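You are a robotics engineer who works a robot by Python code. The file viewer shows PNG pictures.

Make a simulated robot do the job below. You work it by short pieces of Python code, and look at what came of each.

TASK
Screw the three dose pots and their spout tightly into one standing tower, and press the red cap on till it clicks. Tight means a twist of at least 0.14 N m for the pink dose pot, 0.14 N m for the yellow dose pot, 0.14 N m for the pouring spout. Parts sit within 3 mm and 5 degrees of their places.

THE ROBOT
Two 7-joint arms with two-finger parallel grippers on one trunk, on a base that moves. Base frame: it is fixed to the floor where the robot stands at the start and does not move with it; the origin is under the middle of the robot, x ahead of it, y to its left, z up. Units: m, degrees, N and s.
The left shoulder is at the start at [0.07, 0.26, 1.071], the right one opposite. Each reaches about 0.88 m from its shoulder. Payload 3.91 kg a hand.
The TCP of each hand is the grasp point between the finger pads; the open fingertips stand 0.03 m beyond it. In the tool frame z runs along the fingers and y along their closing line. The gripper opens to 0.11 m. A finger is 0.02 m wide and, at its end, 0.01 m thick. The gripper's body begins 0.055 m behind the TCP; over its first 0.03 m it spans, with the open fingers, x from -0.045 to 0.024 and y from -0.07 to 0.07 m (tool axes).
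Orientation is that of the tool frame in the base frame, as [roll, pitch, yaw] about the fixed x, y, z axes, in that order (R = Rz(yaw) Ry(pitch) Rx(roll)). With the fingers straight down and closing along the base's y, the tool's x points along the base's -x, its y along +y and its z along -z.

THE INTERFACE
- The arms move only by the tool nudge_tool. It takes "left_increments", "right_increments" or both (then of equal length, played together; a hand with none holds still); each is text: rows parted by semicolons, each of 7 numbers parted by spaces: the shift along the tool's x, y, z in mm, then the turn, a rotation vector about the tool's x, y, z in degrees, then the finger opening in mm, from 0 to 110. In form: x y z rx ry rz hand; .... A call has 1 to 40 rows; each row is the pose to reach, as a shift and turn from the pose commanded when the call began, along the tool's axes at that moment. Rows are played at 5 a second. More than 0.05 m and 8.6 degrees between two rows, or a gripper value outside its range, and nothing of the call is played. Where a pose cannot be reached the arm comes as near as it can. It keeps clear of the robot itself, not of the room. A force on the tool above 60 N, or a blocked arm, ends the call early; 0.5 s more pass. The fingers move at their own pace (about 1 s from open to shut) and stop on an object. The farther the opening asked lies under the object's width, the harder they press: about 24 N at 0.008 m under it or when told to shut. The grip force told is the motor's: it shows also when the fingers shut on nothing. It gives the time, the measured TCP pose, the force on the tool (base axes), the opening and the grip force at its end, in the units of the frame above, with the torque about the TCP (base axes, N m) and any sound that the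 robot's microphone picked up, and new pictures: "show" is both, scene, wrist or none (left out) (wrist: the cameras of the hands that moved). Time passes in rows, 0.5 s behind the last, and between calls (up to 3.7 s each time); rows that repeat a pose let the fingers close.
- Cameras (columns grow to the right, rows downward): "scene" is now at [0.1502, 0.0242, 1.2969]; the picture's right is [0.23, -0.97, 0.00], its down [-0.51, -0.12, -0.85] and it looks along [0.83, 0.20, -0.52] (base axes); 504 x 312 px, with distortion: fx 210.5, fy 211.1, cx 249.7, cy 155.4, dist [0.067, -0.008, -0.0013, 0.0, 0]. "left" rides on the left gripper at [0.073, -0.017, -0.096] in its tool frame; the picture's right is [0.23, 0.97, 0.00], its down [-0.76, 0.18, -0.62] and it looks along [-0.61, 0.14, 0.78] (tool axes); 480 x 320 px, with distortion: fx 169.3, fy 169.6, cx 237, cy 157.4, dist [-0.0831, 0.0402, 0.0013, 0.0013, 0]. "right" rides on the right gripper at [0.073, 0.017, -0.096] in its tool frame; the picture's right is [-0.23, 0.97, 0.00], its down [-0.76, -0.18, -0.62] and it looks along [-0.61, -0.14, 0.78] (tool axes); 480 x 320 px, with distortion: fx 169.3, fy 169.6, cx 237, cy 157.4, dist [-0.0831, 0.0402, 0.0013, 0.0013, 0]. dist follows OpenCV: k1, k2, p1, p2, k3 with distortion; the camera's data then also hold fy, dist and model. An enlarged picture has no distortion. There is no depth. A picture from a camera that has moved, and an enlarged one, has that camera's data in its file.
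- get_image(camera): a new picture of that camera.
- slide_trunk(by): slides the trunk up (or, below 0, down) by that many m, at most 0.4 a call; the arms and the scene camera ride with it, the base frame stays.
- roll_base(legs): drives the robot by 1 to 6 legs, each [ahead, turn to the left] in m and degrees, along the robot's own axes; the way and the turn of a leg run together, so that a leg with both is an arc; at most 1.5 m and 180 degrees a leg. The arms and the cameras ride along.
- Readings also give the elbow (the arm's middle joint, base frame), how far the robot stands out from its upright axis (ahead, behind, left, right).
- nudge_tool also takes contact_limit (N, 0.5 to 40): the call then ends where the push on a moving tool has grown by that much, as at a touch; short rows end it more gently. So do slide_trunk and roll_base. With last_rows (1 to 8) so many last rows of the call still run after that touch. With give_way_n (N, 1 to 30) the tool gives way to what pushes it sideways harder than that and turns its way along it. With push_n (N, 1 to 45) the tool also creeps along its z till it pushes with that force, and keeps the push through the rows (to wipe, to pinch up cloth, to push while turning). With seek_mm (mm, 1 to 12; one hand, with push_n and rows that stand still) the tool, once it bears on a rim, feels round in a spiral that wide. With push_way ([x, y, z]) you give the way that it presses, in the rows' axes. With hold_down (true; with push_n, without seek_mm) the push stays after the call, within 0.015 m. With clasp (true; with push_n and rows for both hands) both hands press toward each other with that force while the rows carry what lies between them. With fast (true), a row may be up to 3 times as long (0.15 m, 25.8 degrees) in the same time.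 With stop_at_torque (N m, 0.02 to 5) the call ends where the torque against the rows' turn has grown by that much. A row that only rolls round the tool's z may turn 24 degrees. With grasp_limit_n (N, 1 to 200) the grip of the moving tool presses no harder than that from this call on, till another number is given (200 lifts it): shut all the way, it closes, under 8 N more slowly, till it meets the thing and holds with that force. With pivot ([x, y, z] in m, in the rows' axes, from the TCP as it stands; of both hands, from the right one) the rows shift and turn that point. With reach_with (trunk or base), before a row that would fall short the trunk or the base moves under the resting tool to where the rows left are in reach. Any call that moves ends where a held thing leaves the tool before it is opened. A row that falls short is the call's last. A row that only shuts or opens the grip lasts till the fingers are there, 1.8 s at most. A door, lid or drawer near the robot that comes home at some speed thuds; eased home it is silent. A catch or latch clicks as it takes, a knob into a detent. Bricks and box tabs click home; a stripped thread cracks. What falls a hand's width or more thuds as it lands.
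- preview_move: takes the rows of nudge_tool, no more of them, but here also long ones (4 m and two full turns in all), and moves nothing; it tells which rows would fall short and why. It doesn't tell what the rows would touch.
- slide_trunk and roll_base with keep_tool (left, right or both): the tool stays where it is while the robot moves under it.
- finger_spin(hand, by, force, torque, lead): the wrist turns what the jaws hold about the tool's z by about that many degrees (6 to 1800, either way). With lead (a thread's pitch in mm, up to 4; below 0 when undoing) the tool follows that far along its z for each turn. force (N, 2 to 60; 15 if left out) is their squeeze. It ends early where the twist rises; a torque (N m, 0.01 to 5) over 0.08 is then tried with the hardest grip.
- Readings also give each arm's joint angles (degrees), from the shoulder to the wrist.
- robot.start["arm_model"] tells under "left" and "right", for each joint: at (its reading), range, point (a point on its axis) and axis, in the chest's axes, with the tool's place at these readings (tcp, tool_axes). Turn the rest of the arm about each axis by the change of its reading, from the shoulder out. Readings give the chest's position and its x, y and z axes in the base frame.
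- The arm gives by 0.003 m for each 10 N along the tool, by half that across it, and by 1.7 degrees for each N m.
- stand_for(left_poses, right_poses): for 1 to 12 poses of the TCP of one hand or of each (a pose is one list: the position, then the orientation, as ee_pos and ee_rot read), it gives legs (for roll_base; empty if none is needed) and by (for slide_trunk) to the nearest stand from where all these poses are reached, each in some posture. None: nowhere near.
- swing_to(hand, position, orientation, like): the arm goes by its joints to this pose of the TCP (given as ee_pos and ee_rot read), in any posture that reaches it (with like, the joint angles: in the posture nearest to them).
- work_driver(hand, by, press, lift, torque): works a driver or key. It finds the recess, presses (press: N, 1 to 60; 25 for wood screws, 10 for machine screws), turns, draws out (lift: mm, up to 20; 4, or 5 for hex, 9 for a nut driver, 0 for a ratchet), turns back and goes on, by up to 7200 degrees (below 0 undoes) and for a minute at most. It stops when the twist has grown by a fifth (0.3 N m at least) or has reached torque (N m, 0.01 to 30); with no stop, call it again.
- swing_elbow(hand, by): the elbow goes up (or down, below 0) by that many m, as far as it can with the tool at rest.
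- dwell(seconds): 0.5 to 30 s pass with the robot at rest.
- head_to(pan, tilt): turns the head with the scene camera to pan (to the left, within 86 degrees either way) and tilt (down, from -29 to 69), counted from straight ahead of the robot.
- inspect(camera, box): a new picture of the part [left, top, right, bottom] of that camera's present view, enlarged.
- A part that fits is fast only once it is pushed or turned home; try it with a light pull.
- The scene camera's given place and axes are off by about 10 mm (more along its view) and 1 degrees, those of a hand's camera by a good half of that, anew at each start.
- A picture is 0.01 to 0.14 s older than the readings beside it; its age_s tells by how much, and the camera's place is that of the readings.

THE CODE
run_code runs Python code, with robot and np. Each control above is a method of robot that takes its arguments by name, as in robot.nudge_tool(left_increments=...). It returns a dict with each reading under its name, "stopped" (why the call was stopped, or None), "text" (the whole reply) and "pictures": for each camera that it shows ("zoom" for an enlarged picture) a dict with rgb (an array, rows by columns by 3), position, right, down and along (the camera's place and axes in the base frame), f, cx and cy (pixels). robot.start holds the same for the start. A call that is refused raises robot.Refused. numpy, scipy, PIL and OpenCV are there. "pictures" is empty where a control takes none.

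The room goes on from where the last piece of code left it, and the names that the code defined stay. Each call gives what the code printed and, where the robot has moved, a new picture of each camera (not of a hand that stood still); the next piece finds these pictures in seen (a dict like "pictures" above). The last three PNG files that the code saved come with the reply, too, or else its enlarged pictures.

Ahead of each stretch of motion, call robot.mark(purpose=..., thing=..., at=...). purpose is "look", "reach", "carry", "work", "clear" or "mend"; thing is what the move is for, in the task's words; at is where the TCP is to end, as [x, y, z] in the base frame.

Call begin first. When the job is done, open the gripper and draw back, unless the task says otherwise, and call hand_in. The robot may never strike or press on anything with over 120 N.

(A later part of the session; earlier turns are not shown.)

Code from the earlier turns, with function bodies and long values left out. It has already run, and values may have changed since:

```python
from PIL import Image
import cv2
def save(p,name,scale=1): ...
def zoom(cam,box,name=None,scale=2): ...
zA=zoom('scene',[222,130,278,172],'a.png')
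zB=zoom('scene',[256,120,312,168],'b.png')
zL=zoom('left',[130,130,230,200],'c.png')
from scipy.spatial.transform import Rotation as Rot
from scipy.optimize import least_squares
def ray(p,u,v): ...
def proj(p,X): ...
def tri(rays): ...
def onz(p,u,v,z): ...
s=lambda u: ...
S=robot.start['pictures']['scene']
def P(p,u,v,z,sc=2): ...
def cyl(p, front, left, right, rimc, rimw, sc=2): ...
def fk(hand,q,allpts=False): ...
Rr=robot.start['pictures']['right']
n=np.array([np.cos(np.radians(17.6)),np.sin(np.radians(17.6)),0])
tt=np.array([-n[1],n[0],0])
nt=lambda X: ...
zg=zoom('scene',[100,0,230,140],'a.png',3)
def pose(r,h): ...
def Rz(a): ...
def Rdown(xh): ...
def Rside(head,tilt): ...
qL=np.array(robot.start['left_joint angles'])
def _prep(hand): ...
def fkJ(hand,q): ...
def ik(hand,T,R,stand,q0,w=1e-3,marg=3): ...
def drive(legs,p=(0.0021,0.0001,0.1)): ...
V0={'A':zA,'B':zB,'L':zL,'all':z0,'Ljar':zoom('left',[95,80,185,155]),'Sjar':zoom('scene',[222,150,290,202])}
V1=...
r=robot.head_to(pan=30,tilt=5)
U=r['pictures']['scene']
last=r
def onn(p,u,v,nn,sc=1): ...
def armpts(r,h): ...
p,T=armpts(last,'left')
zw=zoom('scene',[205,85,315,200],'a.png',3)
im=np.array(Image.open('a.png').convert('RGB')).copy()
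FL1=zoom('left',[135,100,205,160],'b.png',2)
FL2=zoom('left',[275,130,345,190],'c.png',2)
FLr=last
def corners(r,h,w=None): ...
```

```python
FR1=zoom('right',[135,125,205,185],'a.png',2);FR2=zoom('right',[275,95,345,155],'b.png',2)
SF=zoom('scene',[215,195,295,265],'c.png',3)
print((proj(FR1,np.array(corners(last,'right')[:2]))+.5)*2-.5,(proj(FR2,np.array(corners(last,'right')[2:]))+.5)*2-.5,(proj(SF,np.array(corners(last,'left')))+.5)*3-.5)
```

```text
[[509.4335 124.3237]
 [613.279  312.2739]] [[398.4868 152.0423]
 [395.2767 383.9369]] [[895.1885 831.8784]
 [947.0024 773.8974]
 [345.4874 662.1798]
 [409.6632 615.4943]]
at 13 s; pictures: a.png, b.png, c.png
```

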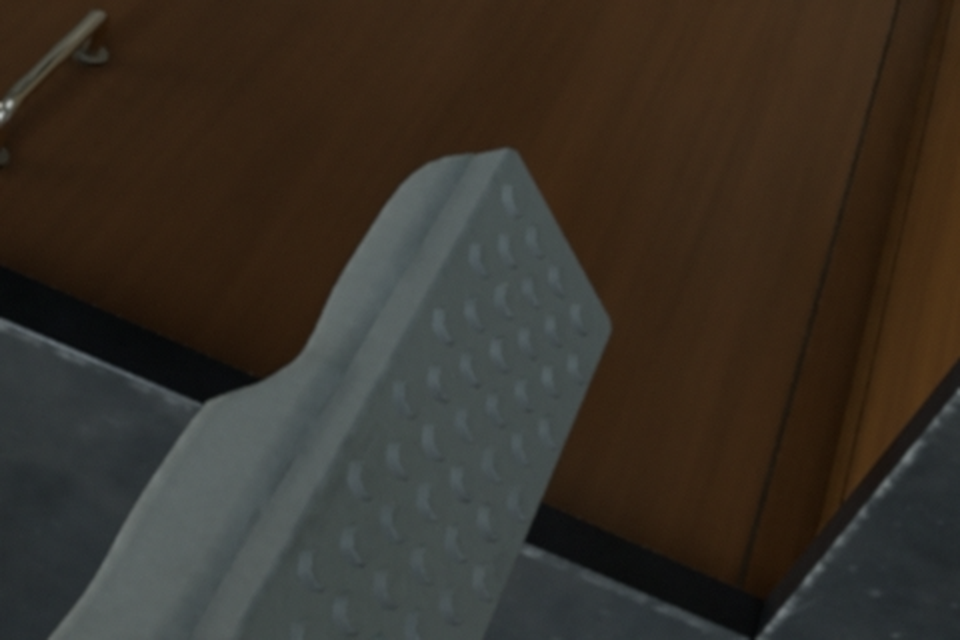

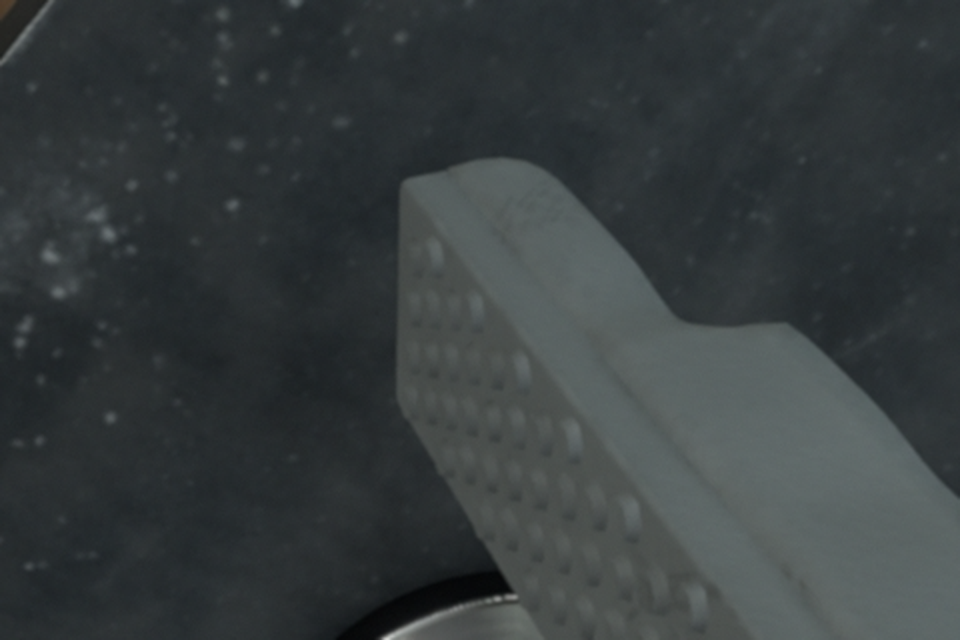

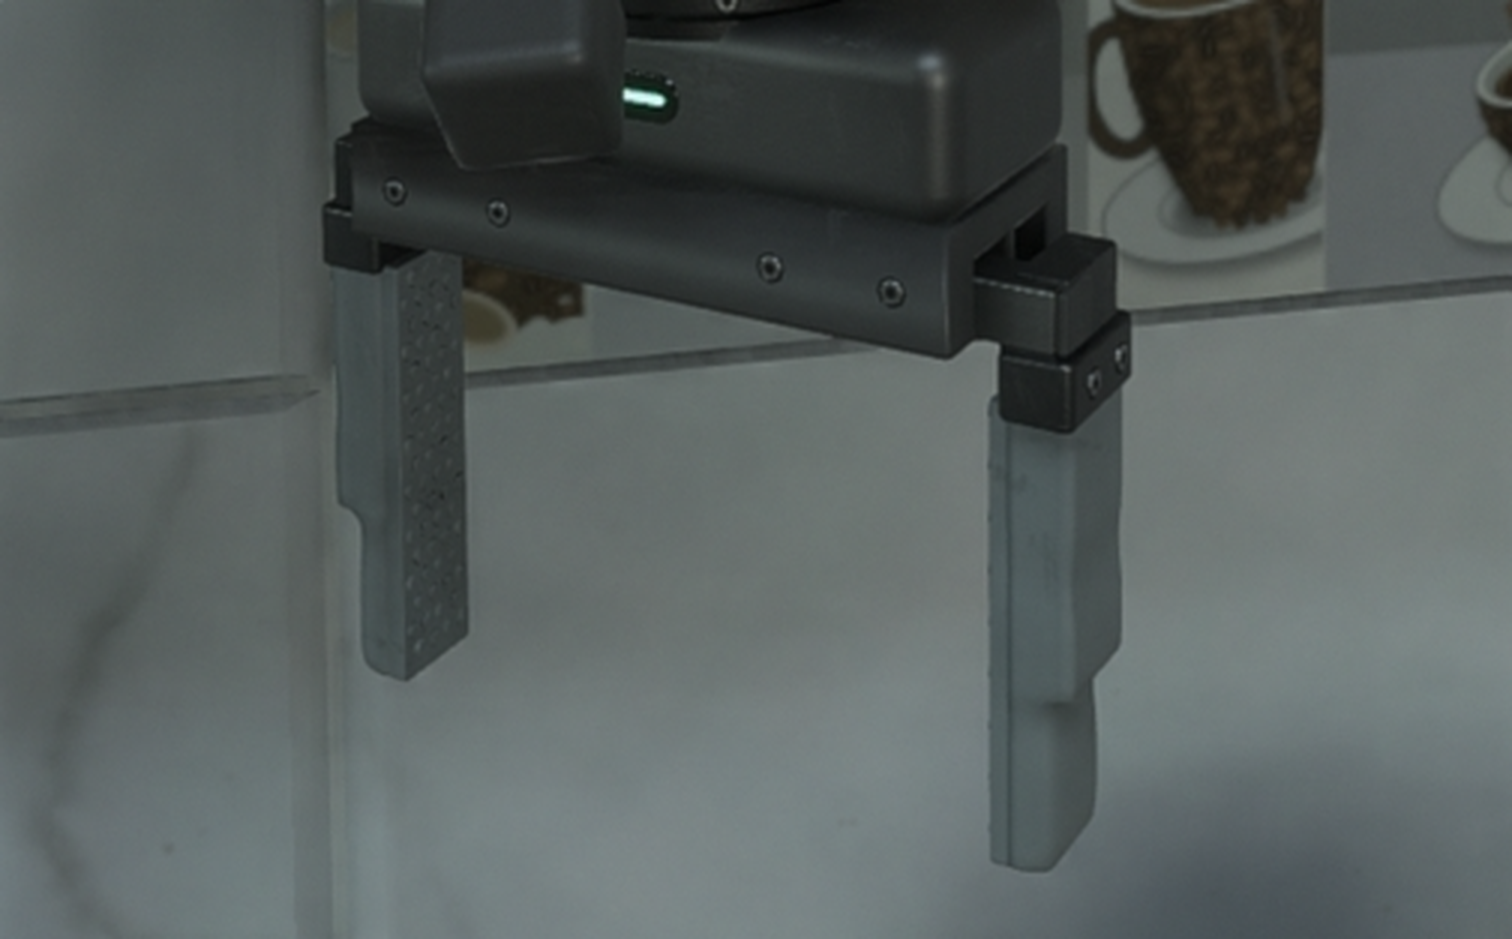

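```python
OBS=[]  # (cam,view,pic,kind,key,data,sigma px)
def sc_(uv,sc): return (np.array(uv,float)+.5)/sc-.5
def o_pt(cam,view,p,key,uv,sc,sig=1.0): OBS.append((cam,view,p,'pt',key,sc_(uv,sc),sig))
def o_box(cam,view,p,key,bb,sc,sig=1.0): OBS.append((cam,view,p,'box',key,sc_([np.nan if b_ is None else b_ for b_ in bb],sc),sig))
def o_tool(cam,view,p,r,h,key,uv,sc,sig=1.0): OBS.append((cam,view,p,'tool',(key,pose(r,h),r[h+'_gripper_width']),sc_(uv,sc),sig))
st0=robot.start
for k,uv in zip([('pad',1,-1),('pad',-1,-1)],[(585,203),(581,405)]): o_tool('left',None,FL1,FLr,'left',k,uv,2,2)
for k,uv in zip([('pad',1,1),('pad',-1,1)],[(377,147),(284,316)]): o_tool('left',None,FL2,FLr,'left',k,uv,2,2)
for k,uv in zip([('pad',1,-1),('pad',-1,-1)],[(514,146),(613,326)]): o_tool('right',None,FR1,FLr,'right',k,uv,2,2)
for k,uv in zip([('pad',1,1),('pad',-1,1)],[(400,181),(396,399)]): o_tool('right',None,FR2,FLr,'right',k,uv,2,2)
scr=[('scr',2,-1),('scr',1,-1),('scr',1,1),('scr',2,1)]
for k,uv in zip(scr,[(137,202),(194,210),(315,226),(356,231)]): o_tool('left',None,st0['pictures']['left'],st0,'left',k,uv,1,1.5)
for k,uv in zip(scr,[(219,469),(313,458),(595,423),(731,404)]): o_tool('right',None,Rr,st0,'right',k,uv,2,1.5)
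for k,uv in zip(scr+[('pad',1,1),('pad',-1,1),('pad',1,-1)],[(891,292),(769,267),(498,212),(395,191),(406,681),(468,634),(991,862)]): o_tool('scene','s2',SF,FLr,'left',k,uv,3)
for k,uv in zip(scr+[('pad',1,1),('pad',-1,1),('pad',1,-1)],[(872,609),(806,606),(649,597),(586,594),(667,866),(699,843),(969,894)]): o_tool('scene','s0',zg,st0,'left',k,uv,3)
p=V1['S']
for k,uv in [('BL',(121,351)),('FL',(116,875)),('FR',(1402,668))]: o_pt('scene','s1',p,k,uv,3,1.5)
for k,bb in [('teal',(613,904,381,582)),('pink',(962,1191,98,236)),('yel',(163,388,436,590)),('spout',(503,581,241,289)),('cap',(1108,1211,503,572))]: o_box('scene','s1',p,k,bb,3)
p=V1['L']
for k,uv in [('FR',(125,571)),('BR',(413,932)),('BL',(1292,291))]: o_pt('left','l1',p,k,uv,3,1.5)
for k,bb in [('teal',(538,796,191,483)),('pink',(423,606,728,900)),('spout',(898,969,463,534)),('cap',(285,364,525,606))]: o_box('left','l1',p,k,bb,3)
p=V1['R']
for k,uv in [('FR',(416,749)),('BR',(757,898))]: o_pt('right','r1',p,k,uv,3,1.5)
for k,bb in [('teal',(884,1156,301,541)),('pink',(826,1027,731,889)),('spout',(1310,1394,359,432)),('cap',(None,677,None,712))]: o_box('right','r1',p,k,bb,3)
o_pt('scene','s0',zA,'BL',(73,261),2,2.5);o_pt('scene','s0',zB,'FR',(932,485),2,2.5);o_pt('scene','s0',V0['Sjar'],'FL',(112,149),1,2)
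o_box('scene','s0',zA,'yel',(273,507,219,334),2,1.5);o_box('scene','s0',zA,'spout',(508,587,86,123),2,1.5)
o_box('scene','s0',zB,'teal',(239,499,277,400),2,1.5);o_box('scene','s0',zB,'pink',(454,658,72,157),2,1.5);o_box('scene','s0',zB,'cap',(652,745,372,None),2,1.5)
o_pt('left','l0',zL,'BL',(897,529),2,3);o_pt('left','l0',zL,'FL',(637,66),2,3);o_box('left','l0',zL,'yel',(406,611,326,473),2,1.5)
PAR={'scene':np.zeros(6),'left':np.zeros(6),'right':np.zeros(6),'pad':np.array([0.0095,0,0.03]),'scr':np.array([0.02,0.025,0.045,-0.068]),
     'BL':np.array([.9166,.3385]),'FL':np.array([.735,.227]),'FR':np.array([.93,-.07]),'BR':np.array([1.11,.04]),'zm':np.array([.84]),
     'teal':np.array([.884,.104,.896,.039]),'pink':np.array([1.034,.061,.908,.035]),'yel':np.array([.814,.213,.908,.029]),'spout':np.array([.95,.202,.892,.011]),'cap':np.array([.941,.004,.856,.015])}
PRI={'scene':(np.zeros(6),np.array([.006,.006,.01,.01,.01,.01])),'left':(np.zeros(6),np.array([.004,.004,.006,.007,.007,.007])),'right':(np.zeros(6),np.array([.004,.004,.006,.007,.007,.007])),
     'pad':(PAR['pad'].copy(),np.array([.001,.0007,.0007]))}
def corr(p,cam,par=None,view=None):
    par=PAR if par is None else par
    d=par[cam]+(par[view] if view in par else 0)
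    A=np.c_[p['right'],p['down'],p['along']]; B=A@Rot.from_rotvec(d[3:]).as_matrix()
    q=dict(p);q['position']=np.array(p['position'])+A@d[:3];q['right'],q['down'],q['along']=B.T;return q
TH=np.linspace(0,2*np.pi,120,endpoint=False)
def circ(c,th=TH): return np.c_[c[0]+c[3]*np.cos(th),c[1]+c[3]*np.sin(th),c[2]+0*th]
def resid1(o,par):
    cam,view,p,kind,key,dat,sig=o; q=corr(p,cam,par,view)
    if kind=='pt':
        X=par[key] if len(par[key])==3 else np.r_[par[key],par['zm']]
        return (proj(q,X)[0]-dat)/sig
    if kind=='box':
        uv=proj(q,circ(par[key]));e=np.array([uv[:,0].min(),uv[:,0].max(),uv[:,1].min(),uv[:,1].max()])-dat;return e[~np.isnan(e)]/sig
    if kind=='tool':
        k,(T,R),w=key
        X=[k[1]*par['pad'][0],k[2]*(w/2+par['pad'][1]),par['pad'][2]] if k[0]=='pad' else [par['scr'][0],k[2]*par['scr'][k[1]],par['scr'][3]]
        return (proj(q,T+R@np.array(X))[0]-dat)/sig
def BA(verbose=True):
    for o in OBS:
        if o[1] and o[1] not in PAR: PAR[o[1]]=np.zeros(6);PRI[o[1]]=(np.zeros(6),np.array([.0005]*3+[.001]*3))
    keys=list(PAR);idx=np.cumsum([0]+[len(PAR[k]) for k in keys])
    un=lambda x:{k:x[idx[i]:idx[i+1]] for i,k in enumerate(keys)}
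    def f(x):
        par=un(x);return np.concatenate([resid1(o,par) for o in OBS]+[(par[k]-m)/s_ for k,(m,s_) in PRI.items()])
    so=least_squares(f,np.concatenate([PAR[k] for k in keys]),x_scale=0.001,loss='soft_l1',f_scale=2,max_nfev=25)
    PAR.update({k:v.copy() for k,v in un(so.x).items()});sd=un(np.sqrt(np.diag(np.linalg.pinv(so.jac.T@so.jac))))
    if verbose:
        for k in keys:
            if not(k[1:].isdigit()): print(k,PAR[k],'+-',sd[k])
        print('rms',np.sqrt(np.mean(so.fun**2)))
        for o in OBS:
            e=resid1(o,PAR)
            if np.abs(e).max()>1.5: print(o[0],o[1],o[4] if o[3]!='tool' else o[4][0],e)
BA()
```

```text
scene [-0.0067  0.0027  0.0179 -0.003  -0.0069  0.0108] +- [0.0019 0.0017 0.0012 0.0029 0.0035 0.002 ]
left [-0.0023 -0.0028 -0.0107  0.0129 -0.0034 -0.0044] +- [0.0005 0.0007 0.0009 0.0036 0.0029 0.0019]
right [-0.0007 -0.0011 -0.0017  0.0011  0.0026  0.0001] +- [0.0003 0.0006 0.0009 0.0031 0.0019 0.0018]
pad [0.0097 0.0006 0.03  ] +- [0.0001 0.0003 0.0007]
scr [ 0.0228  0.0255  0.0464 -0.0637] +- [0.0005 0.0003 0.0004 0.0008]
BL [0.8751 0.3335] +- [0.0021 0.0017]
FL [0.7065 0.2291] +- [0.0017 0.0012]
FR [ 0.8817 -0.0485] +- [0.0019 0.0012]
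BR [1.0491 0.0563] +- [0.0028 0.0017]
zm [0.8577] +- [0.0016]
teal [0.8421 0.1135 0.9096 0.0362] +- [0.0015 0.001  0.0015 0.0003]
pink [0.9754 0.0733 0.923  0.0317] +- [0.0018 0.0013 0.0018 0.0003]
yel [0.7773 0.2134 0.9225 0.0271] +- [0.0016 0.0009 0.0014 0.0003]
spout [0.902  0.2042 0.9067 0.0105] +- [0.0017 0.0013 0.0016 0.0002]
cap [0.8906 0.0203 0.8744 0.0133] +- [0.0017 0.0011 0.0019 0.0003]
rms 0.5251735841406633
left None ('scr', 2, -1) [ 2.5861 -0.2843]
left None ('scr', 1, -1) [1.7861 0.192 ]
at 13 s; pictures: none, as the robot has not moved
```

```python
zm=PAR['zm'][0]
def overlay(p,cam,circles,name,sc=3,view=None,pts=None):
    q=corr(p,cam,view=view);im=Image.fromarray(np.asarray(p['rgb']).astype(np.uint8));im=np.array(im.resize((im.width*sc,im.height*sc),Image.LANCZOS))
    for c in circles:
        for u,v in (proj(q,circ(c,TH[::2]))+.5)*sc-.5:
            if abs(u)<5000 and abs(v)<5000: cv2.circle(im,(int(round(u)),int(round(v))),1,(255,255,255),-1)
    if pts is not None:
        for u,v in (proj(q,np.array(pts))+.5)*sc-.5: cv2.circle(im,(int(round(u)),int(round(v))),3,(255,0,0),-1)
    Image.fromarray(im).save(name)
PROF={'teal':[(0,.040),(.041,.040)],'pink':[(0,.040),(.054,.0355)],'yel':[(0,.0355),(.054,.031)],'spout':[(0,.031),(.012,.031),(.037,.013)],'cap':[(0,.014)]}
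cs=[PAR[k] for k in PROF]+[np.r_[PAR[k][:2],zm+h,r_] for k in PROF for h,r_ in PROF[k]]
overlay(V1['S1'],'scene',cs,'a.png',view='s1');overlay(V1['S2'],'scene',cs,'b.png',view='s1')
teal=np.r_[PAR['teal'][:2],zm+.027]
for h in (-24.7,-20,-16,-14,-12,-10,-8,-6,-3):
    st=(0.228,-0.1337,h,1.21)
    es=[ik('left',np.r_[PAR['pink'][:2],z_],Rdown(180),st,qL)[1] for z_ in (.93,.98,1.02)]
    e2=[ik('left',np.r_[PAR[k][:2],z_],Rdown(180),st,qL)[1] for k,z_ in [('teal',1.1),('spout',1.06),('cap',.89),('yel',1.05),('yel',.93)]]
    out=[]
    for hd in (45,60):
        R=Rside(hd,14);q,e,p=ik('right',teal-0.015*R[:,2],R,st,np.array([80,0,-95,50,0,0,-100.]));out+=[round(e*1000),round(q[3]),round(q[1])]
    print(h,np.round(np.array(es)*1000),np.round(np.array(e2)*1000),[float(o) for o in out])
print('jar',cyl(corr(V0['Sjar'],'scene'),(287,293),(200,220),(368,220),(287,72),152,1))
print('kettle',cyl(corr(S,'scene'),(1190,472),(1110,440),(1250,430),(1228,300),90,3))
```

```text
-24.7 [0. 0. 0.] [ 0.  0.  0. 58.  0.] [91.0, 64.0, -20.0, 90.0, 60.0, -20.0]
-20 [0. 0. 0.] [ 0.  0.  0. 12.  0.] [63.0, 61.0, -20.0, 61.0, 55.0, -20.0]
-16 [0. 0. 0.] [0. 0. 0. 0. 0.] [39.0, 58.0, -20.0, 36.0, 51.0, -20.0]
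-14 [0. 0. 0.] [0. 0. 0. 0. 0.] [27.0, 56.0, -20.0, 23.0, 49.0, -20.0]
-12 [0. 0. 0.] [0. 0. 0. 0. 0.] [15.0, 54.0, -20.0, 11.0, 47.0, -20.0]
-10 [0. 0. 2.] [0. 0. 0. 0. 0.] [3.0, 53.0, -20.0, 0.0, 45.0, -20.0]
-8 [3. 4. 8.] [0. 0. 0. 0. 0.] [0.0, 54.0, -19.0, 0.0, 49.0, -17.0]
-6 [ 9. 10. 14.] [0. 0. 0. 0. 0.] [0.0, 57.0, -16.0, 0.0, 53.0, -14.0]
-3 [19. 20. 23.] [0. 0. 0. 0. 0.] [0.0, 61.0, -12.0, 0.0, 58.0, -10.0]
jar (array([0.6549, 0.1222]), np.float64(0.0846068997231026), array([0.655 , 0.122 , 0.9573]), np.float64(0.09955951795691531), np.float64(0.07137487423009832))
kettle (array([ 1.0167, -0.3282]), np.float64(0.13544573921939027), array([ 1.0174, -0.3265,  1.0454]), np.float64(0.1876624935065745), np.float64(0.10808457865940493))
at 13 s; pictures: a.png, b.png
```

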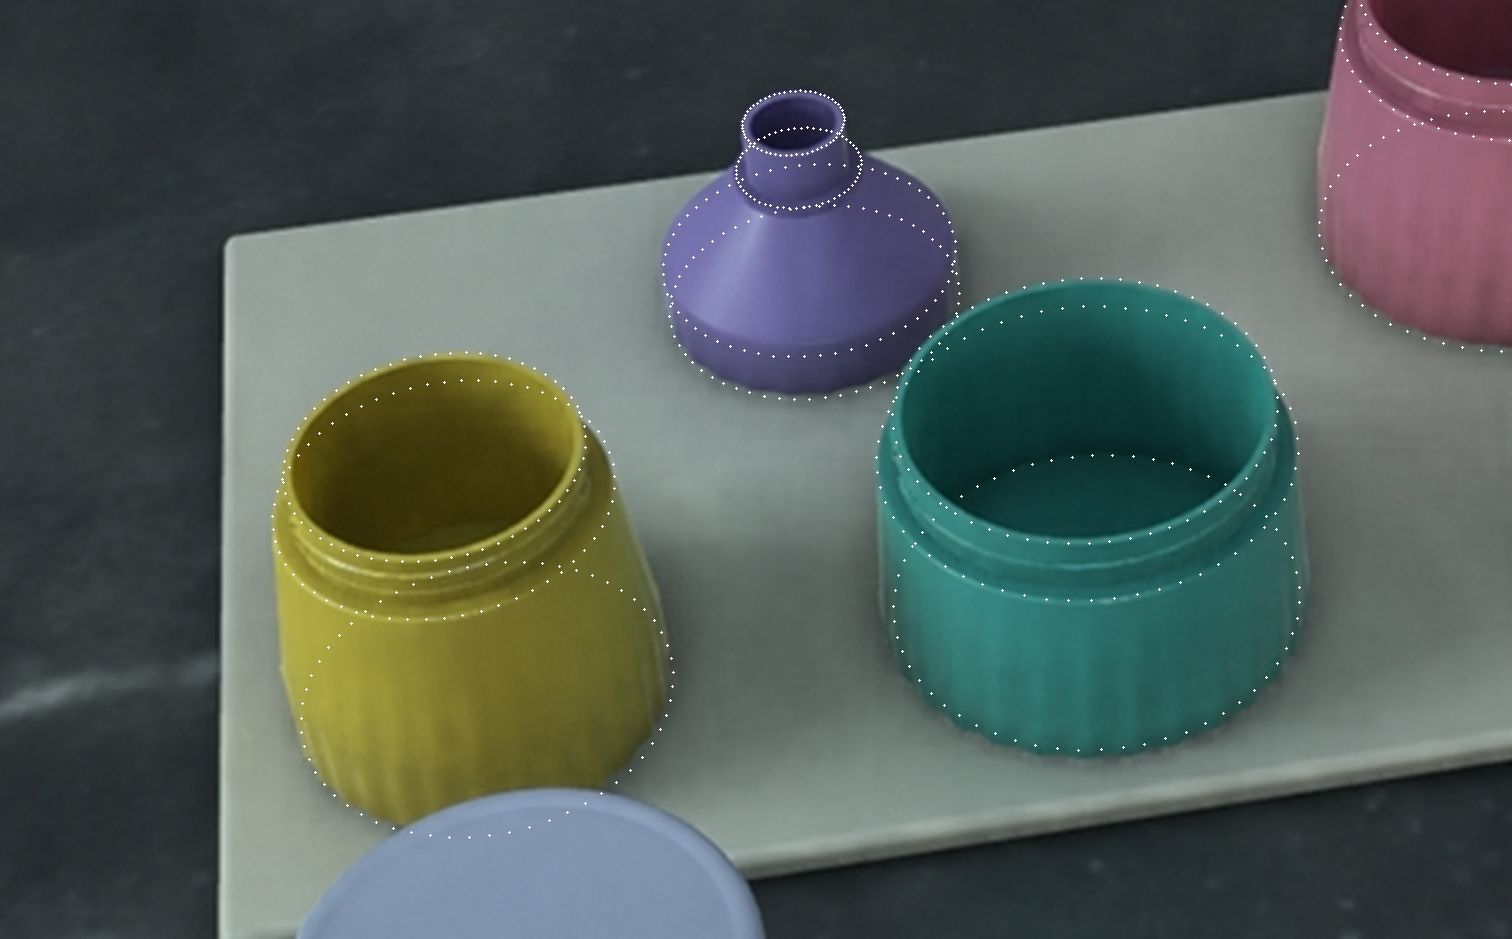

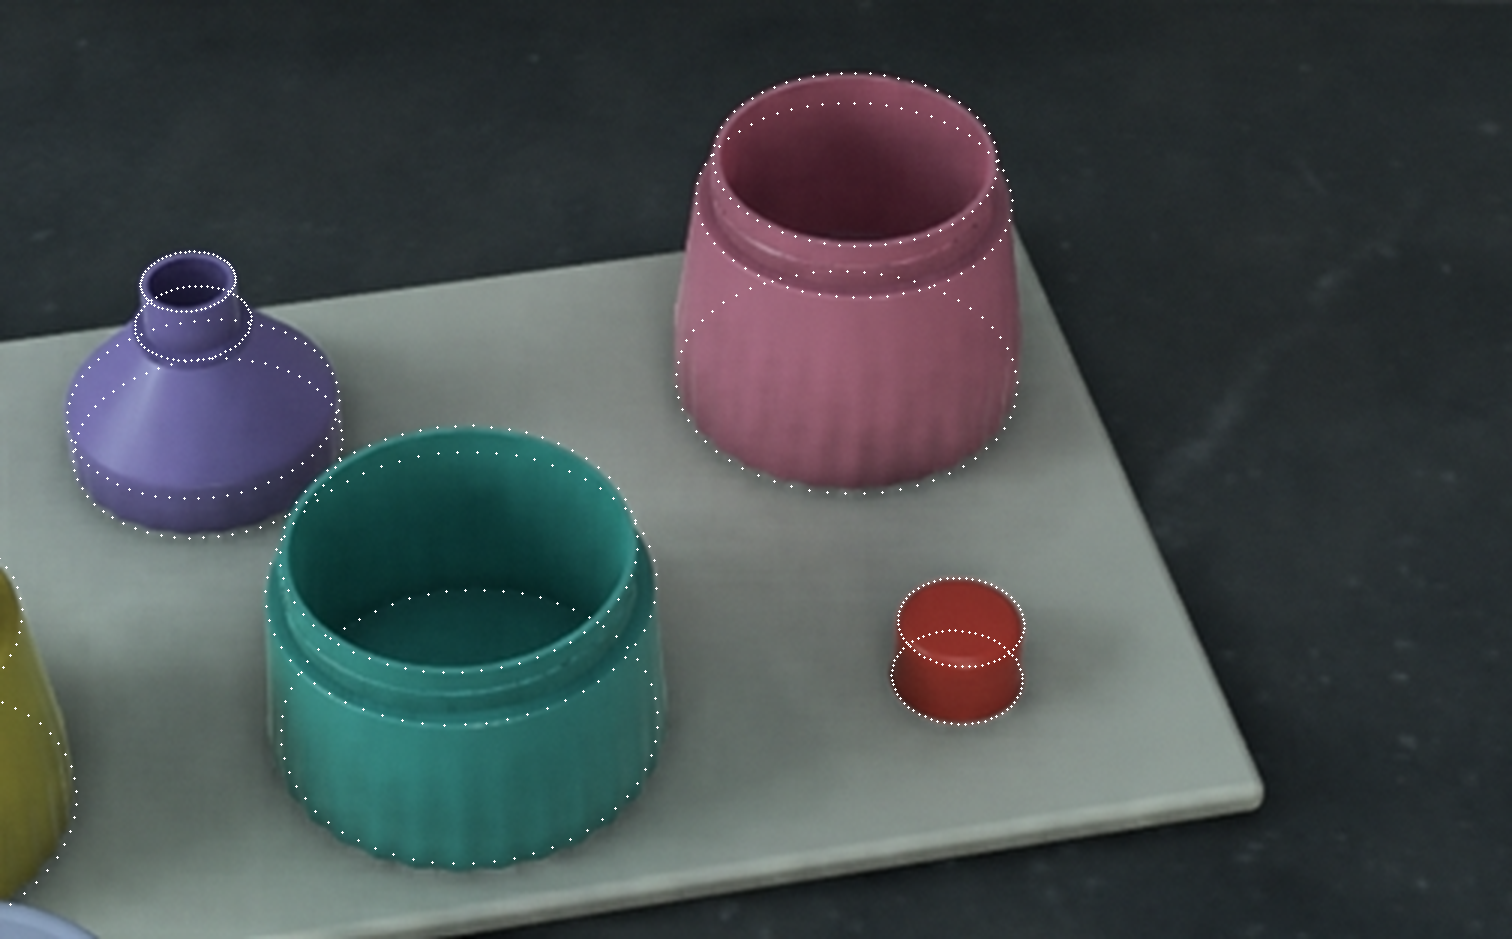

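```python
from scipy.interpolate import CubicSpline, PchipInterpolator
from scipy.spatial.transform import Slerp
def ease(N,a=0.25):
    t=np.arange(1,N+1)/N; v=1/(1-a)
    return np.where(t<a,v*t*t/(2*a),np.where(t>1-a,1-v*(1-t)**2/(2*a),v*(t-a/2)))
def path(r,h,wps,R1,N,w0,w1=None,a=0.25,rot_end=1.0,rot_start=0.0):
    T0,R0=pose(r,h);W=np.array([T0]+[np.array(w,float) for w in wps]);d=np.r_[0,np.cumsum(np.linalg.norm(np.diff(W,axis=0),axis=1)+1e-9)];d/=d[-1]
    sp=PchipInterpolator(d,W);u=ease(N,a);R1=R0 if R1 is None else R1
    sl=Slerp([0,1],Rot.from_matrix([R0,R1]));w1=w0 if w1 is None else w1
    return [(sp(x),sl(np.clip((x-rot_start)/(rot_end-rot_start),0,1)).as_matrix(),w0+(w1-w0)*x) for x in u]
def rows(r,h,pl):
    T0,R0=pose(r,h);out=[]
    for T,R,w in pl:
        d=R0.T@(T-T0)*1000;rv=Rot.from_matrix(R0.T@R).as_rotvec(degrees=True)
        out.append(' '.join(f'{x:.2f}' for x in np.r_[d,rv,w]))
    return '; '.join(out)
def steps(r,h,pl):
    Ts=[pose(r,h)]+[p_[:2] for p_ in pl]
    return max(np.linalg.norm(a[0]-b[0]) for a,b in zip(Ts,Ts[1:])),max(np.degrees(Rot.from_matrix(a[1].T@b[1]).magnitude()) for a,b in zip(Ts,Ts[1:]))
def stand(r): return (r['chest position'][0],r['chest position'][1],r['robot x, y, heading'][2],r['chest position'][2])
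def simq(r,h,pl,every=3):
    q=np.array(r[h+'_joint angles'])
    for i,(T,R,w) in enumerate(pl):
        q,e,p=ik(h,T,R,stand(r),q,marg=0.5)
        if i%every==0 or i==len(pl)-1: print(i,T.round(3),q.round(0),round(e*1000,1),'elb',p[3].round(2),'j5 n,z',round(p[4]@n,3),round(p[4][2],3))
print('cab',[onn(corr(U,'scene'),u,v,0.85,3)[2] for u,v in [(5,473),(620,459),(900,451)]])
HD=55;TURN=19.7
Rh=Rside(HD,14);Th=teal-0.015*Rh[:,2]
c0=np.array([*stand(last)[:2],0])
Tpre=Th-0.11*np.array([np.cos(np.radians(HD)),np.sin(np.radians(HD)),0])+[0,0,0.04]
Tp=Rz(-TURN)@(Tpre-c0)+c0;Rp=Rz(-TURN)@Rh
qp,e,p=ik('right',Tp,Rp,stand(last),np.array([70,0,-95,70,0,0,-100.]));print(Tp,qp,e,p[3:6])
N=26
q0=np.array(last['right_joint angles']);C=np.array(last['chest axes']).T
plR=[]
T0,R0=pose(last,'right');Tm,Rm=fk('right',q0);dT=T0-(C@Tm+last['chest position'])
for u in ease(N):
    T,R=fk('right',q0+(qp-q0)*u);plR.append((C@T+last['chest position']+dT*(1-u),Rot.from_matrix(C@R).as_matrix(),110))
pk=PAR['pink']
plL=path(last,'left',[(0.835,-0.07,1.17),(0.835,-0.02,1.09),(0.915,0.045,1.025),(pk[0],pk[1],0.985)],Rdown(190),N,110,100)
print(steps(last,'left',plL),steps(last,'right',plR))
simq(last,'left',plL);simq(last,'right',plR)
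print(robot.preview_move(left_increments=rows(last,'left',plL),right_increments=rows(last,'right',plR))['text'])
```

```text
cab [np.float64(1.4434490949444996), np.float64(1.4426730959548055), np.float64(1.4428872457530513)]
[ 0.7878 -0.18    0.9283] [  63.7112    6.1307 -100.662    91.9964   10.7066  -28.6562 -112.8939] 5.159549580622444e-06 [[ 0.4851 -0.5496  1.0362]
 [ 0.6004 -0.3547  0.9767]
 [ 0.6374 -0.2866  0.9743]]
(np.float64(0.022259649019715645), np.float64(1.7794871794871856)) (np.float64(0.03514762055702361), np.float64(9.493162971028847))
0 [ 0.859 -0.092  1.251] [ 142.   19. -136.   75.  -83.   52.  128.] 0.0 elb [0.66 0.07 1.48] j5 n,z 0.731 1.49
3 [ 0.85  -0.088  1.23 ] [ 141.   23. -132.   82.  -82.   47.  137.] 0.0 elb [0.67 0.09 1.47] j5 n,z 0.727 1.473
6 [ 0.836 -0.075  1.184] [ 138.   30. -128.   94.  -78.   40.  150.] 0.0 elb [0.69 0.13 1.45] j5 n,z 0.725 1.434
9 [ 0.835 -0.049  1.131] [ 135.   36. -128.  101.  -75.   32.  159.] 0.0 elb [0.7  0.16 1.42] j5 n,z 0.74 1.386
12 [ 0.836 -0.016  1.085] [ 132.   42. -130.  106.  -73.   26.  164.] 0.0 elb [0.71 0.19 1.39] j5 n,z 0.758 1.344
15 [0.869 0.017 1.052] [ 128.   45. -133.   99.  -72.   23.  161.] 0.0 elb [0.72 0.2  1.37] j5 n,z 0.803 1.313
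18 [0.918 0.047 1.023] [ 123.   44. -137.   87.  -69.   24.  155.] 0.0 elb [0.73 0.19 1.35] j5 n,z 0.858 1.284
21 [0.956 0.066 0.997] [ 118.   42. -139.   75.  -66.   27.  152.] 0.0 elb [0.75 0.18 1.33] j5 n,z 0.898 1.256
24 [0.974 0.073 0.986] [ 115.   41. -140.   68.  -65.   29.  150.] 0.0 elb [0.75 0.16 1.31] j5 n,z 0.916 1.243
25 [0.975 0.073 0.985] [ 114.   40. -140.   68.  -65.   29.  150.] 0.0 elb [0.75 0.16 1.31] j5 n,z 0.917 1.243
0 [ 0.483 -0.323  1.338] [ 153.   12.  -89.  106.  -83.   63. -171.] 0.0 elb [ 0.32 -0.52  1.55] j5 n,z 0.304 1.562
3 [ 0.518 -0.316  1.315] [ 147.   12.  -89.  105.  -79.   58. -168.] 0.0 elb [ 0.35 -0.53  1.53] j5 n,z 0.333 1.545
6 [ 0.587 -0.29   1.261] [ 134.   11.  -88.  103.  -70.   45. -161.] 0.0 elb [ 0.41 -0.55  1.47] j5 n,z 0.39 1.496
9 [ 0.654 -0.247  1.197] [ 119.   10.  -87.  100.  -58.   30. -154.] 0.0 elb [ 0.47 -0.57  1.39] j5 n,z 0.445 1.417
12 [ 0.707 -0.205  1.14 ] [ 103.    9.  -86.   98.  -47.   15. -146.] 0.0 elb [ 0.51 -0.58  1.3 ] j5 n,z 0.484 1.322
15 [ 0.749 -0.175  1.087] [  87.    8.  -84.   96.  -34.    1. -139.] 0.0 elb [ 0.52 -0.58  1.19] j5 n,z 0.502 1.214
18 [ 0.78  -0.166  1.027] [  71.    7.  -82.   94.  -21.  -13. -133.] 0.0 elb [ 0.5  -0.57  1.09] j5 n,z 0.498 1.102
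21 [ 0.79  -0.173  0.964] [  57.    7.  -81.   93.   -9.  -23. -129.] 0.0 elb [ 0.47 -0.55  1.  ] j5 n,z 0.477 1.011
24 [ 0.788 -0.18   0.931] [  50.    6.  -80.   92.   -2.  -28. -128.] 0.0 elb [ 0.45 -0.53  0.97] j5 n,z 0.462 0.972
25 [ 0.788 -0.181  0.929] [  50.    6.  -80.   92.   -2.  -28. -128.] 0.0 elb [ 0.44 -0.53  0.97] j5 n,z 0.461 0.969
every row is in reach
at 13 s; pictures: scene
```

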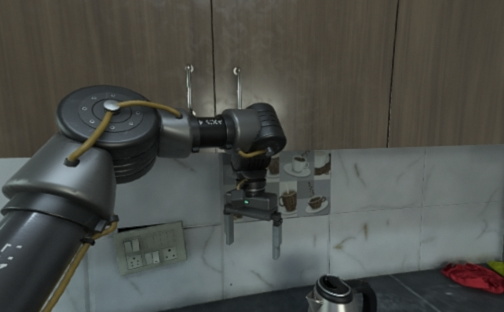

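```python
N=30
plR=[]
for u in ease(N):
    T,R=fk('right',q0+(qp-q0)*u);plR.append((C@T+last['chest position']+dT*(1-u),Rot.from_matrix(C@R).as_matrix(),110))
plL=path(last,'left',[(0.835,-0.07,1.17),(0.835,-0.02,1.09),(0.915,0.045,1.025),(pk[0],pk[1],0.985)],Rdown(175),N,110,100)
print(steps(last,'right',plR))
def brief(r):
    print('\n'.join(l for l in r['text'].split('\n') if not any(l.startswith(k) for k in ('trunk','stands','chest axes','head'))))
robot.mark(purpose="reach",thing="pink dose pot",at=[float(pk[0]),float(pk[1]),0.985])
robot.head_to(pan=42,tilt=42)
r=robot.nudge_tool(left_increments=rows(last,'left',plL),right_increments=rows(last,'right',plR),show='both');last=r;brief(r)
```

```text
(np.float64(0.03054575149044973), np.float64(8.249693985373954))
t: 21.2
left_ee_pos: [0.9767, 0.0732, 0.9847]
left_ee_rot: [179.8, -0.1, 174.8]
left_wrist_force: [-0.1, -0.1, -0.8]
left_ft_torque: [-0.01, 0.02, -0.01]
left_gripper_width: 0.1007
left_grasp_force: 0.2
left_joint angles: [111.9, 41.6, -133.9, 66.0, -69.8, 26.3, 132.4]
left_elbow: [0.758, 0.1681, 1.3026]
right_ee_pos: [0.7903, -0.1815, 0.9288]
right_ee_rot: [-179.8, -76.2, 34.9]
right_wrist_force: [-0.1, 0.2, -0.2]
right_ft_torque: [-0.01, -0.01, -0.03]
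right_gripper_width: 0.1102
right_grasp_force: 0.1
right_joint angles: [53.0, 6.8, -85.1, 92.1, 1.7, -27.4, -124.4]
right_elbow: [0.4532, -0.5386, 0.9858]
left joints allow a turn about the tool's z of: [310.0, -40.0]
right joints allow a turn about the tool's z of: [160.0, -90.0]
the left wrist leant on something, up to 6 N
robot x, y, heading: [0.2305, -0.1333, -24.7]
chest position: [0.2283, -0.132, 1.2124]
stops so far: 1
at 21 s; pictures: scene, right, left
```

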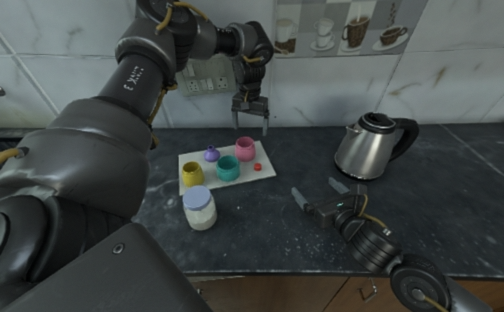

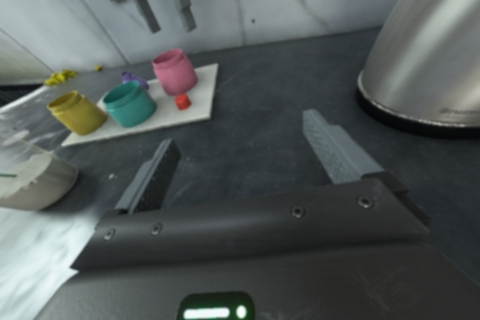

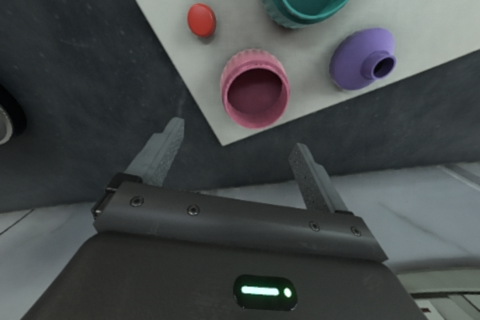

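```python
V2={'L':zoom('left',[165,0,385,150],'a.png',3),'R':zoom('right',[45,35,225,155],'b.png',3),'S':zoom('scene',[172,100,292,198],'c.png',3),'Lsp':zoom('left',[315,20,415,95])};V2r=last
```

```text
at 21 s; pictures: a.png, b.png, c.png
```

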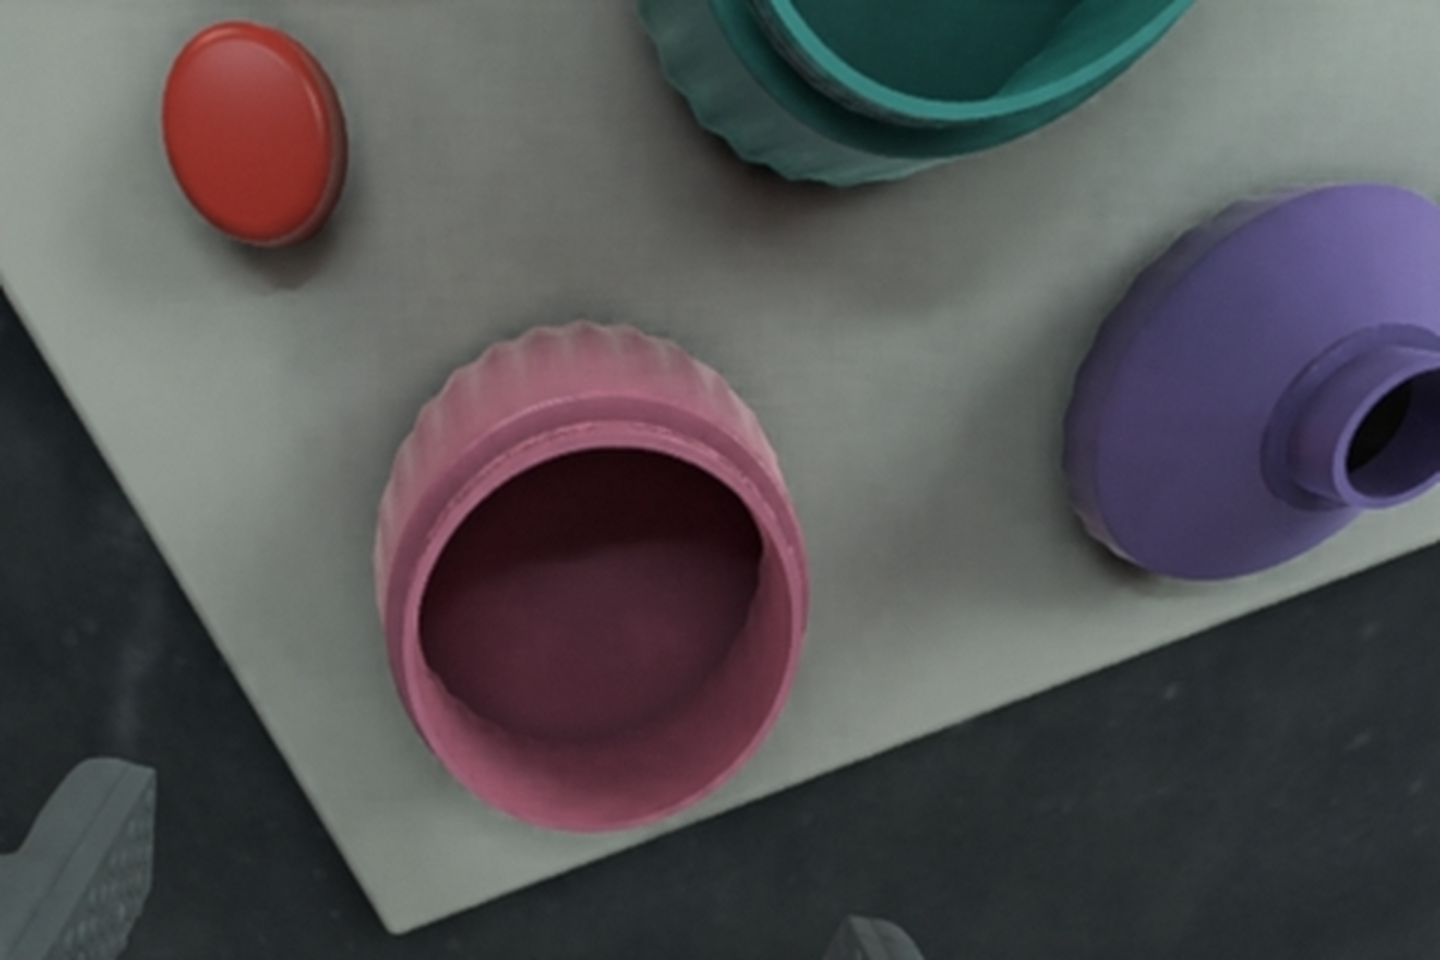

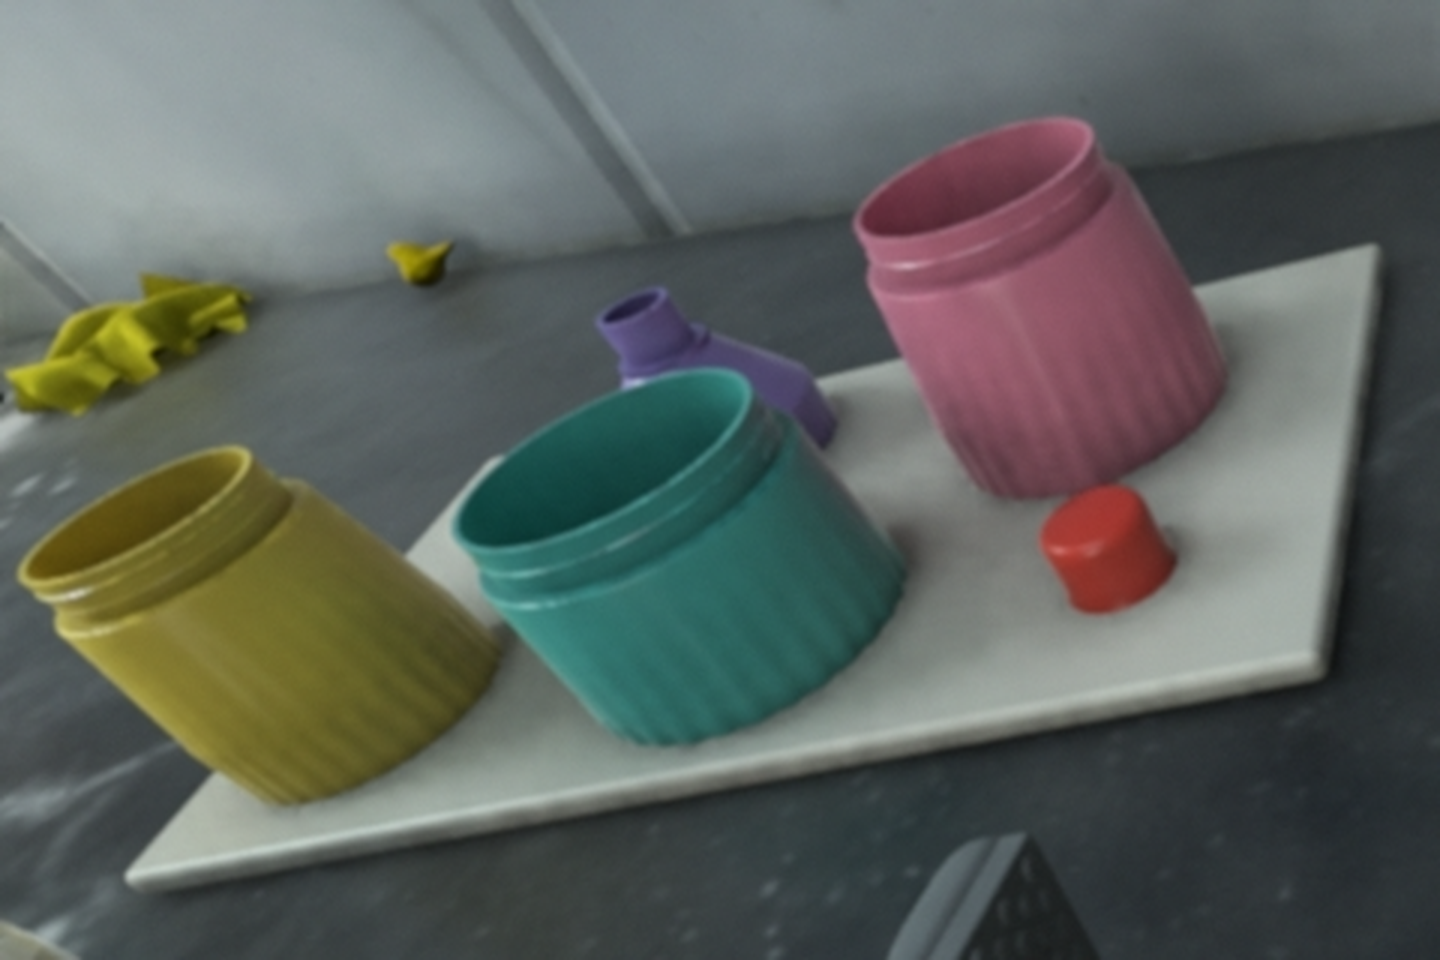

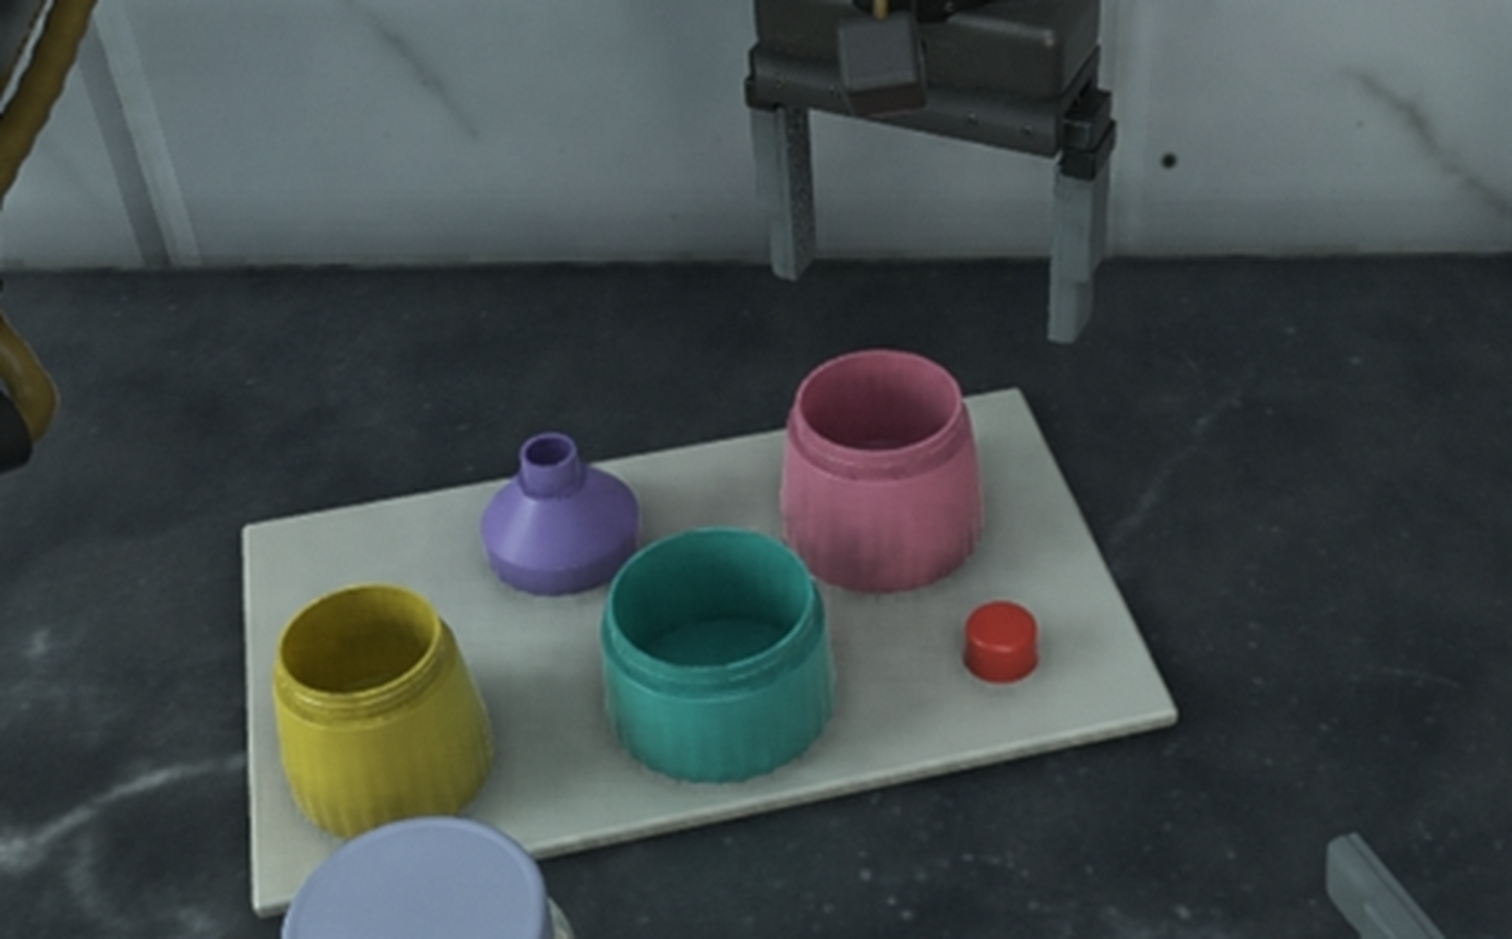

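```python
p=V2['L']
o_box('left','l3',p,'pink',(404,803,432,831),3);o_box('left','l3',p,'cap',(162,330,21,243),3,1.5);o_box('left','l3',p,'teal',(None,None,None,121),3);o_box('left','l3',p,'spout',(1333,None,None,507),3)
o_pt('left','l3',p,'BR',(396,935),3,1.5)
o_tool('left',None,p,V2r,'left',('pad',1,-1),(157,767),3);o_tool('left',None,p,V2r,'left',('pad',1,1),(849,914),3)
p=V2['R']
for k,bb in [('teal',(453,753,368,557)),('pink',(854,1094,117,246)),('yel',(19,253,446,589)),('spout',(597,669,287,330))]: o_box('right','r3',p,k,bb,3)
o_box('right','r3',p,'cap',(1041,None,486,None),3,2)
for k,uv in [('FR',(1322,655)),('BR',(1378,244)),('FL',(126,874))]: o_pt('right','r3',p,k,uv,3,1.5)
p=V2['S']
for k,bb in [('teal',(608,818,527,671)),('pink',(796,964,349,452)),('yel',(277,444,585,698)),('spout',(519,577,432,469)),('cap',(965,1038,602,None))]: o_box('scene','s3',p,k,bb,3)
for k,uv in [('FR',(1177,711)),('BR',(1018,389)),('FL',(254,909)),('BL',(243,526))]: o_pt('scene','s3',p,k,uv,3,1.5)
for k,uv in [(('pad',1,1),(795,280)),(('pad',1,-1),(1048,338)),(('scr',1,-1),(971,119)),(('scr',2,-1),(1027,130))]: o_tool('scene','s3',p,V2r,'left',k,uv,3)
BA()
cs=[PAR[k] for k in PROF]+[np.r_[PAR[k][:2],PAR['zm'][0]+h,r_] for k in PROF for h,r_ in PROF[k]]
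overlay(V2['L'],'left',cs,'a.png',view='l3');overlay(V2['R'],'right',cs,'b.png',view='r3')
```

```text
scene [-0.0048  0.001   0.0179 -0.0058 -0.0105  0.0123] +- [0.0015 0.0015 0.0011 0.0021 0.0025 0.0017]
left [-0.003  -0.0025 -0.0111  0.0127  0.     -0.0037] +- [0.0004 0.0005 0.0008 0.0022 0.0022 0.0017]
right [-0.0007 -0.0012 -0.0026 -0.0011  0.0031 -0.0021] +- [0.0003 0.0005 0.0007 0.0021 0.0013 0.0014]
pad [0.0098 0.0008 0.0298] +- [0.0001 0.0002 0.0005]
scr [ 0.0227  0.0256  0.0466 -0.0641] +- [0.0005 0.0003 0.0004 0.0007]
BL [0.8759 0.3364] +- [0.0013 0.0013]
FL [0.7083 0.2311] +- [0.0009 0.001 ]
FR [ 0.8837 -0.0477] +- [0.0011 0.0008]
BR [1.0522 0.0579] +- [0.0014 0.001 ]
zm [0.8558] +- [0.001]
teal [0.8422 0.1145 0.9088 0.0363] +- [0.0006 0.0006 0.0008 0.0002]
pink [0.9485 0.0736 0.9299 0.0303] +- [0.0008 0.0009 0.0014 0.0004]
yel [0.778  0.2147 0.9213 0.0273] +- [0.0007 0.0006 0.0009 0.0002]
spout [0.9031 0.2062 0.905  0.0107] +- [0.0007 0.0008 0.0009 0.0002]
cap [0.8919 0.0212 0.8723 0.0134] +- [0.0007 0.0006 0.001  0.0002]
rms 3.448481904920113
left None ('scr', 2, -1) [ 3.0227 -0.0804]
left None ('scr', 1, -1) [2.3674 0.3428]
right None ('scr', 2, 1) [-2.1688  0.4525]
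scene s1 teal [ 0.8599 -0.6317 -0.6233 -1.5533]
scene s1 pink [ -8.5551 -10.0332  11.1247  11.4389]
left l1 pink [  2.7357   3.2066 -24.1346 -21.3346]
left l1 spout [-1.0461 -0.099  -0.0503  1.5546]
right r1 pink [  3.3672   3.2776 -14.9284 -14.8289]
scene s0 pink [ 0.075  -1.0422  3.3809  2.8098]
left l3 pink [-23.211  -23.1161   0.3099   0.9218]
left l3 cap [ 1.7896  2.2763 -0.464  -0.727 ]
right r3 pink [  4.0799   3.5511 -10.121  -13.1751]
right r3 FR [-1.6368  0.9192]
right r3 FL [-0.5969  1.5501]
scene s3 teal [-0.9045 -2.0455  0.3917  0.3291]
scene s3 pink [10.8292  8.3108 -2.5293 -3.6104]
at 21 s; pictures: a.png, b.png
```

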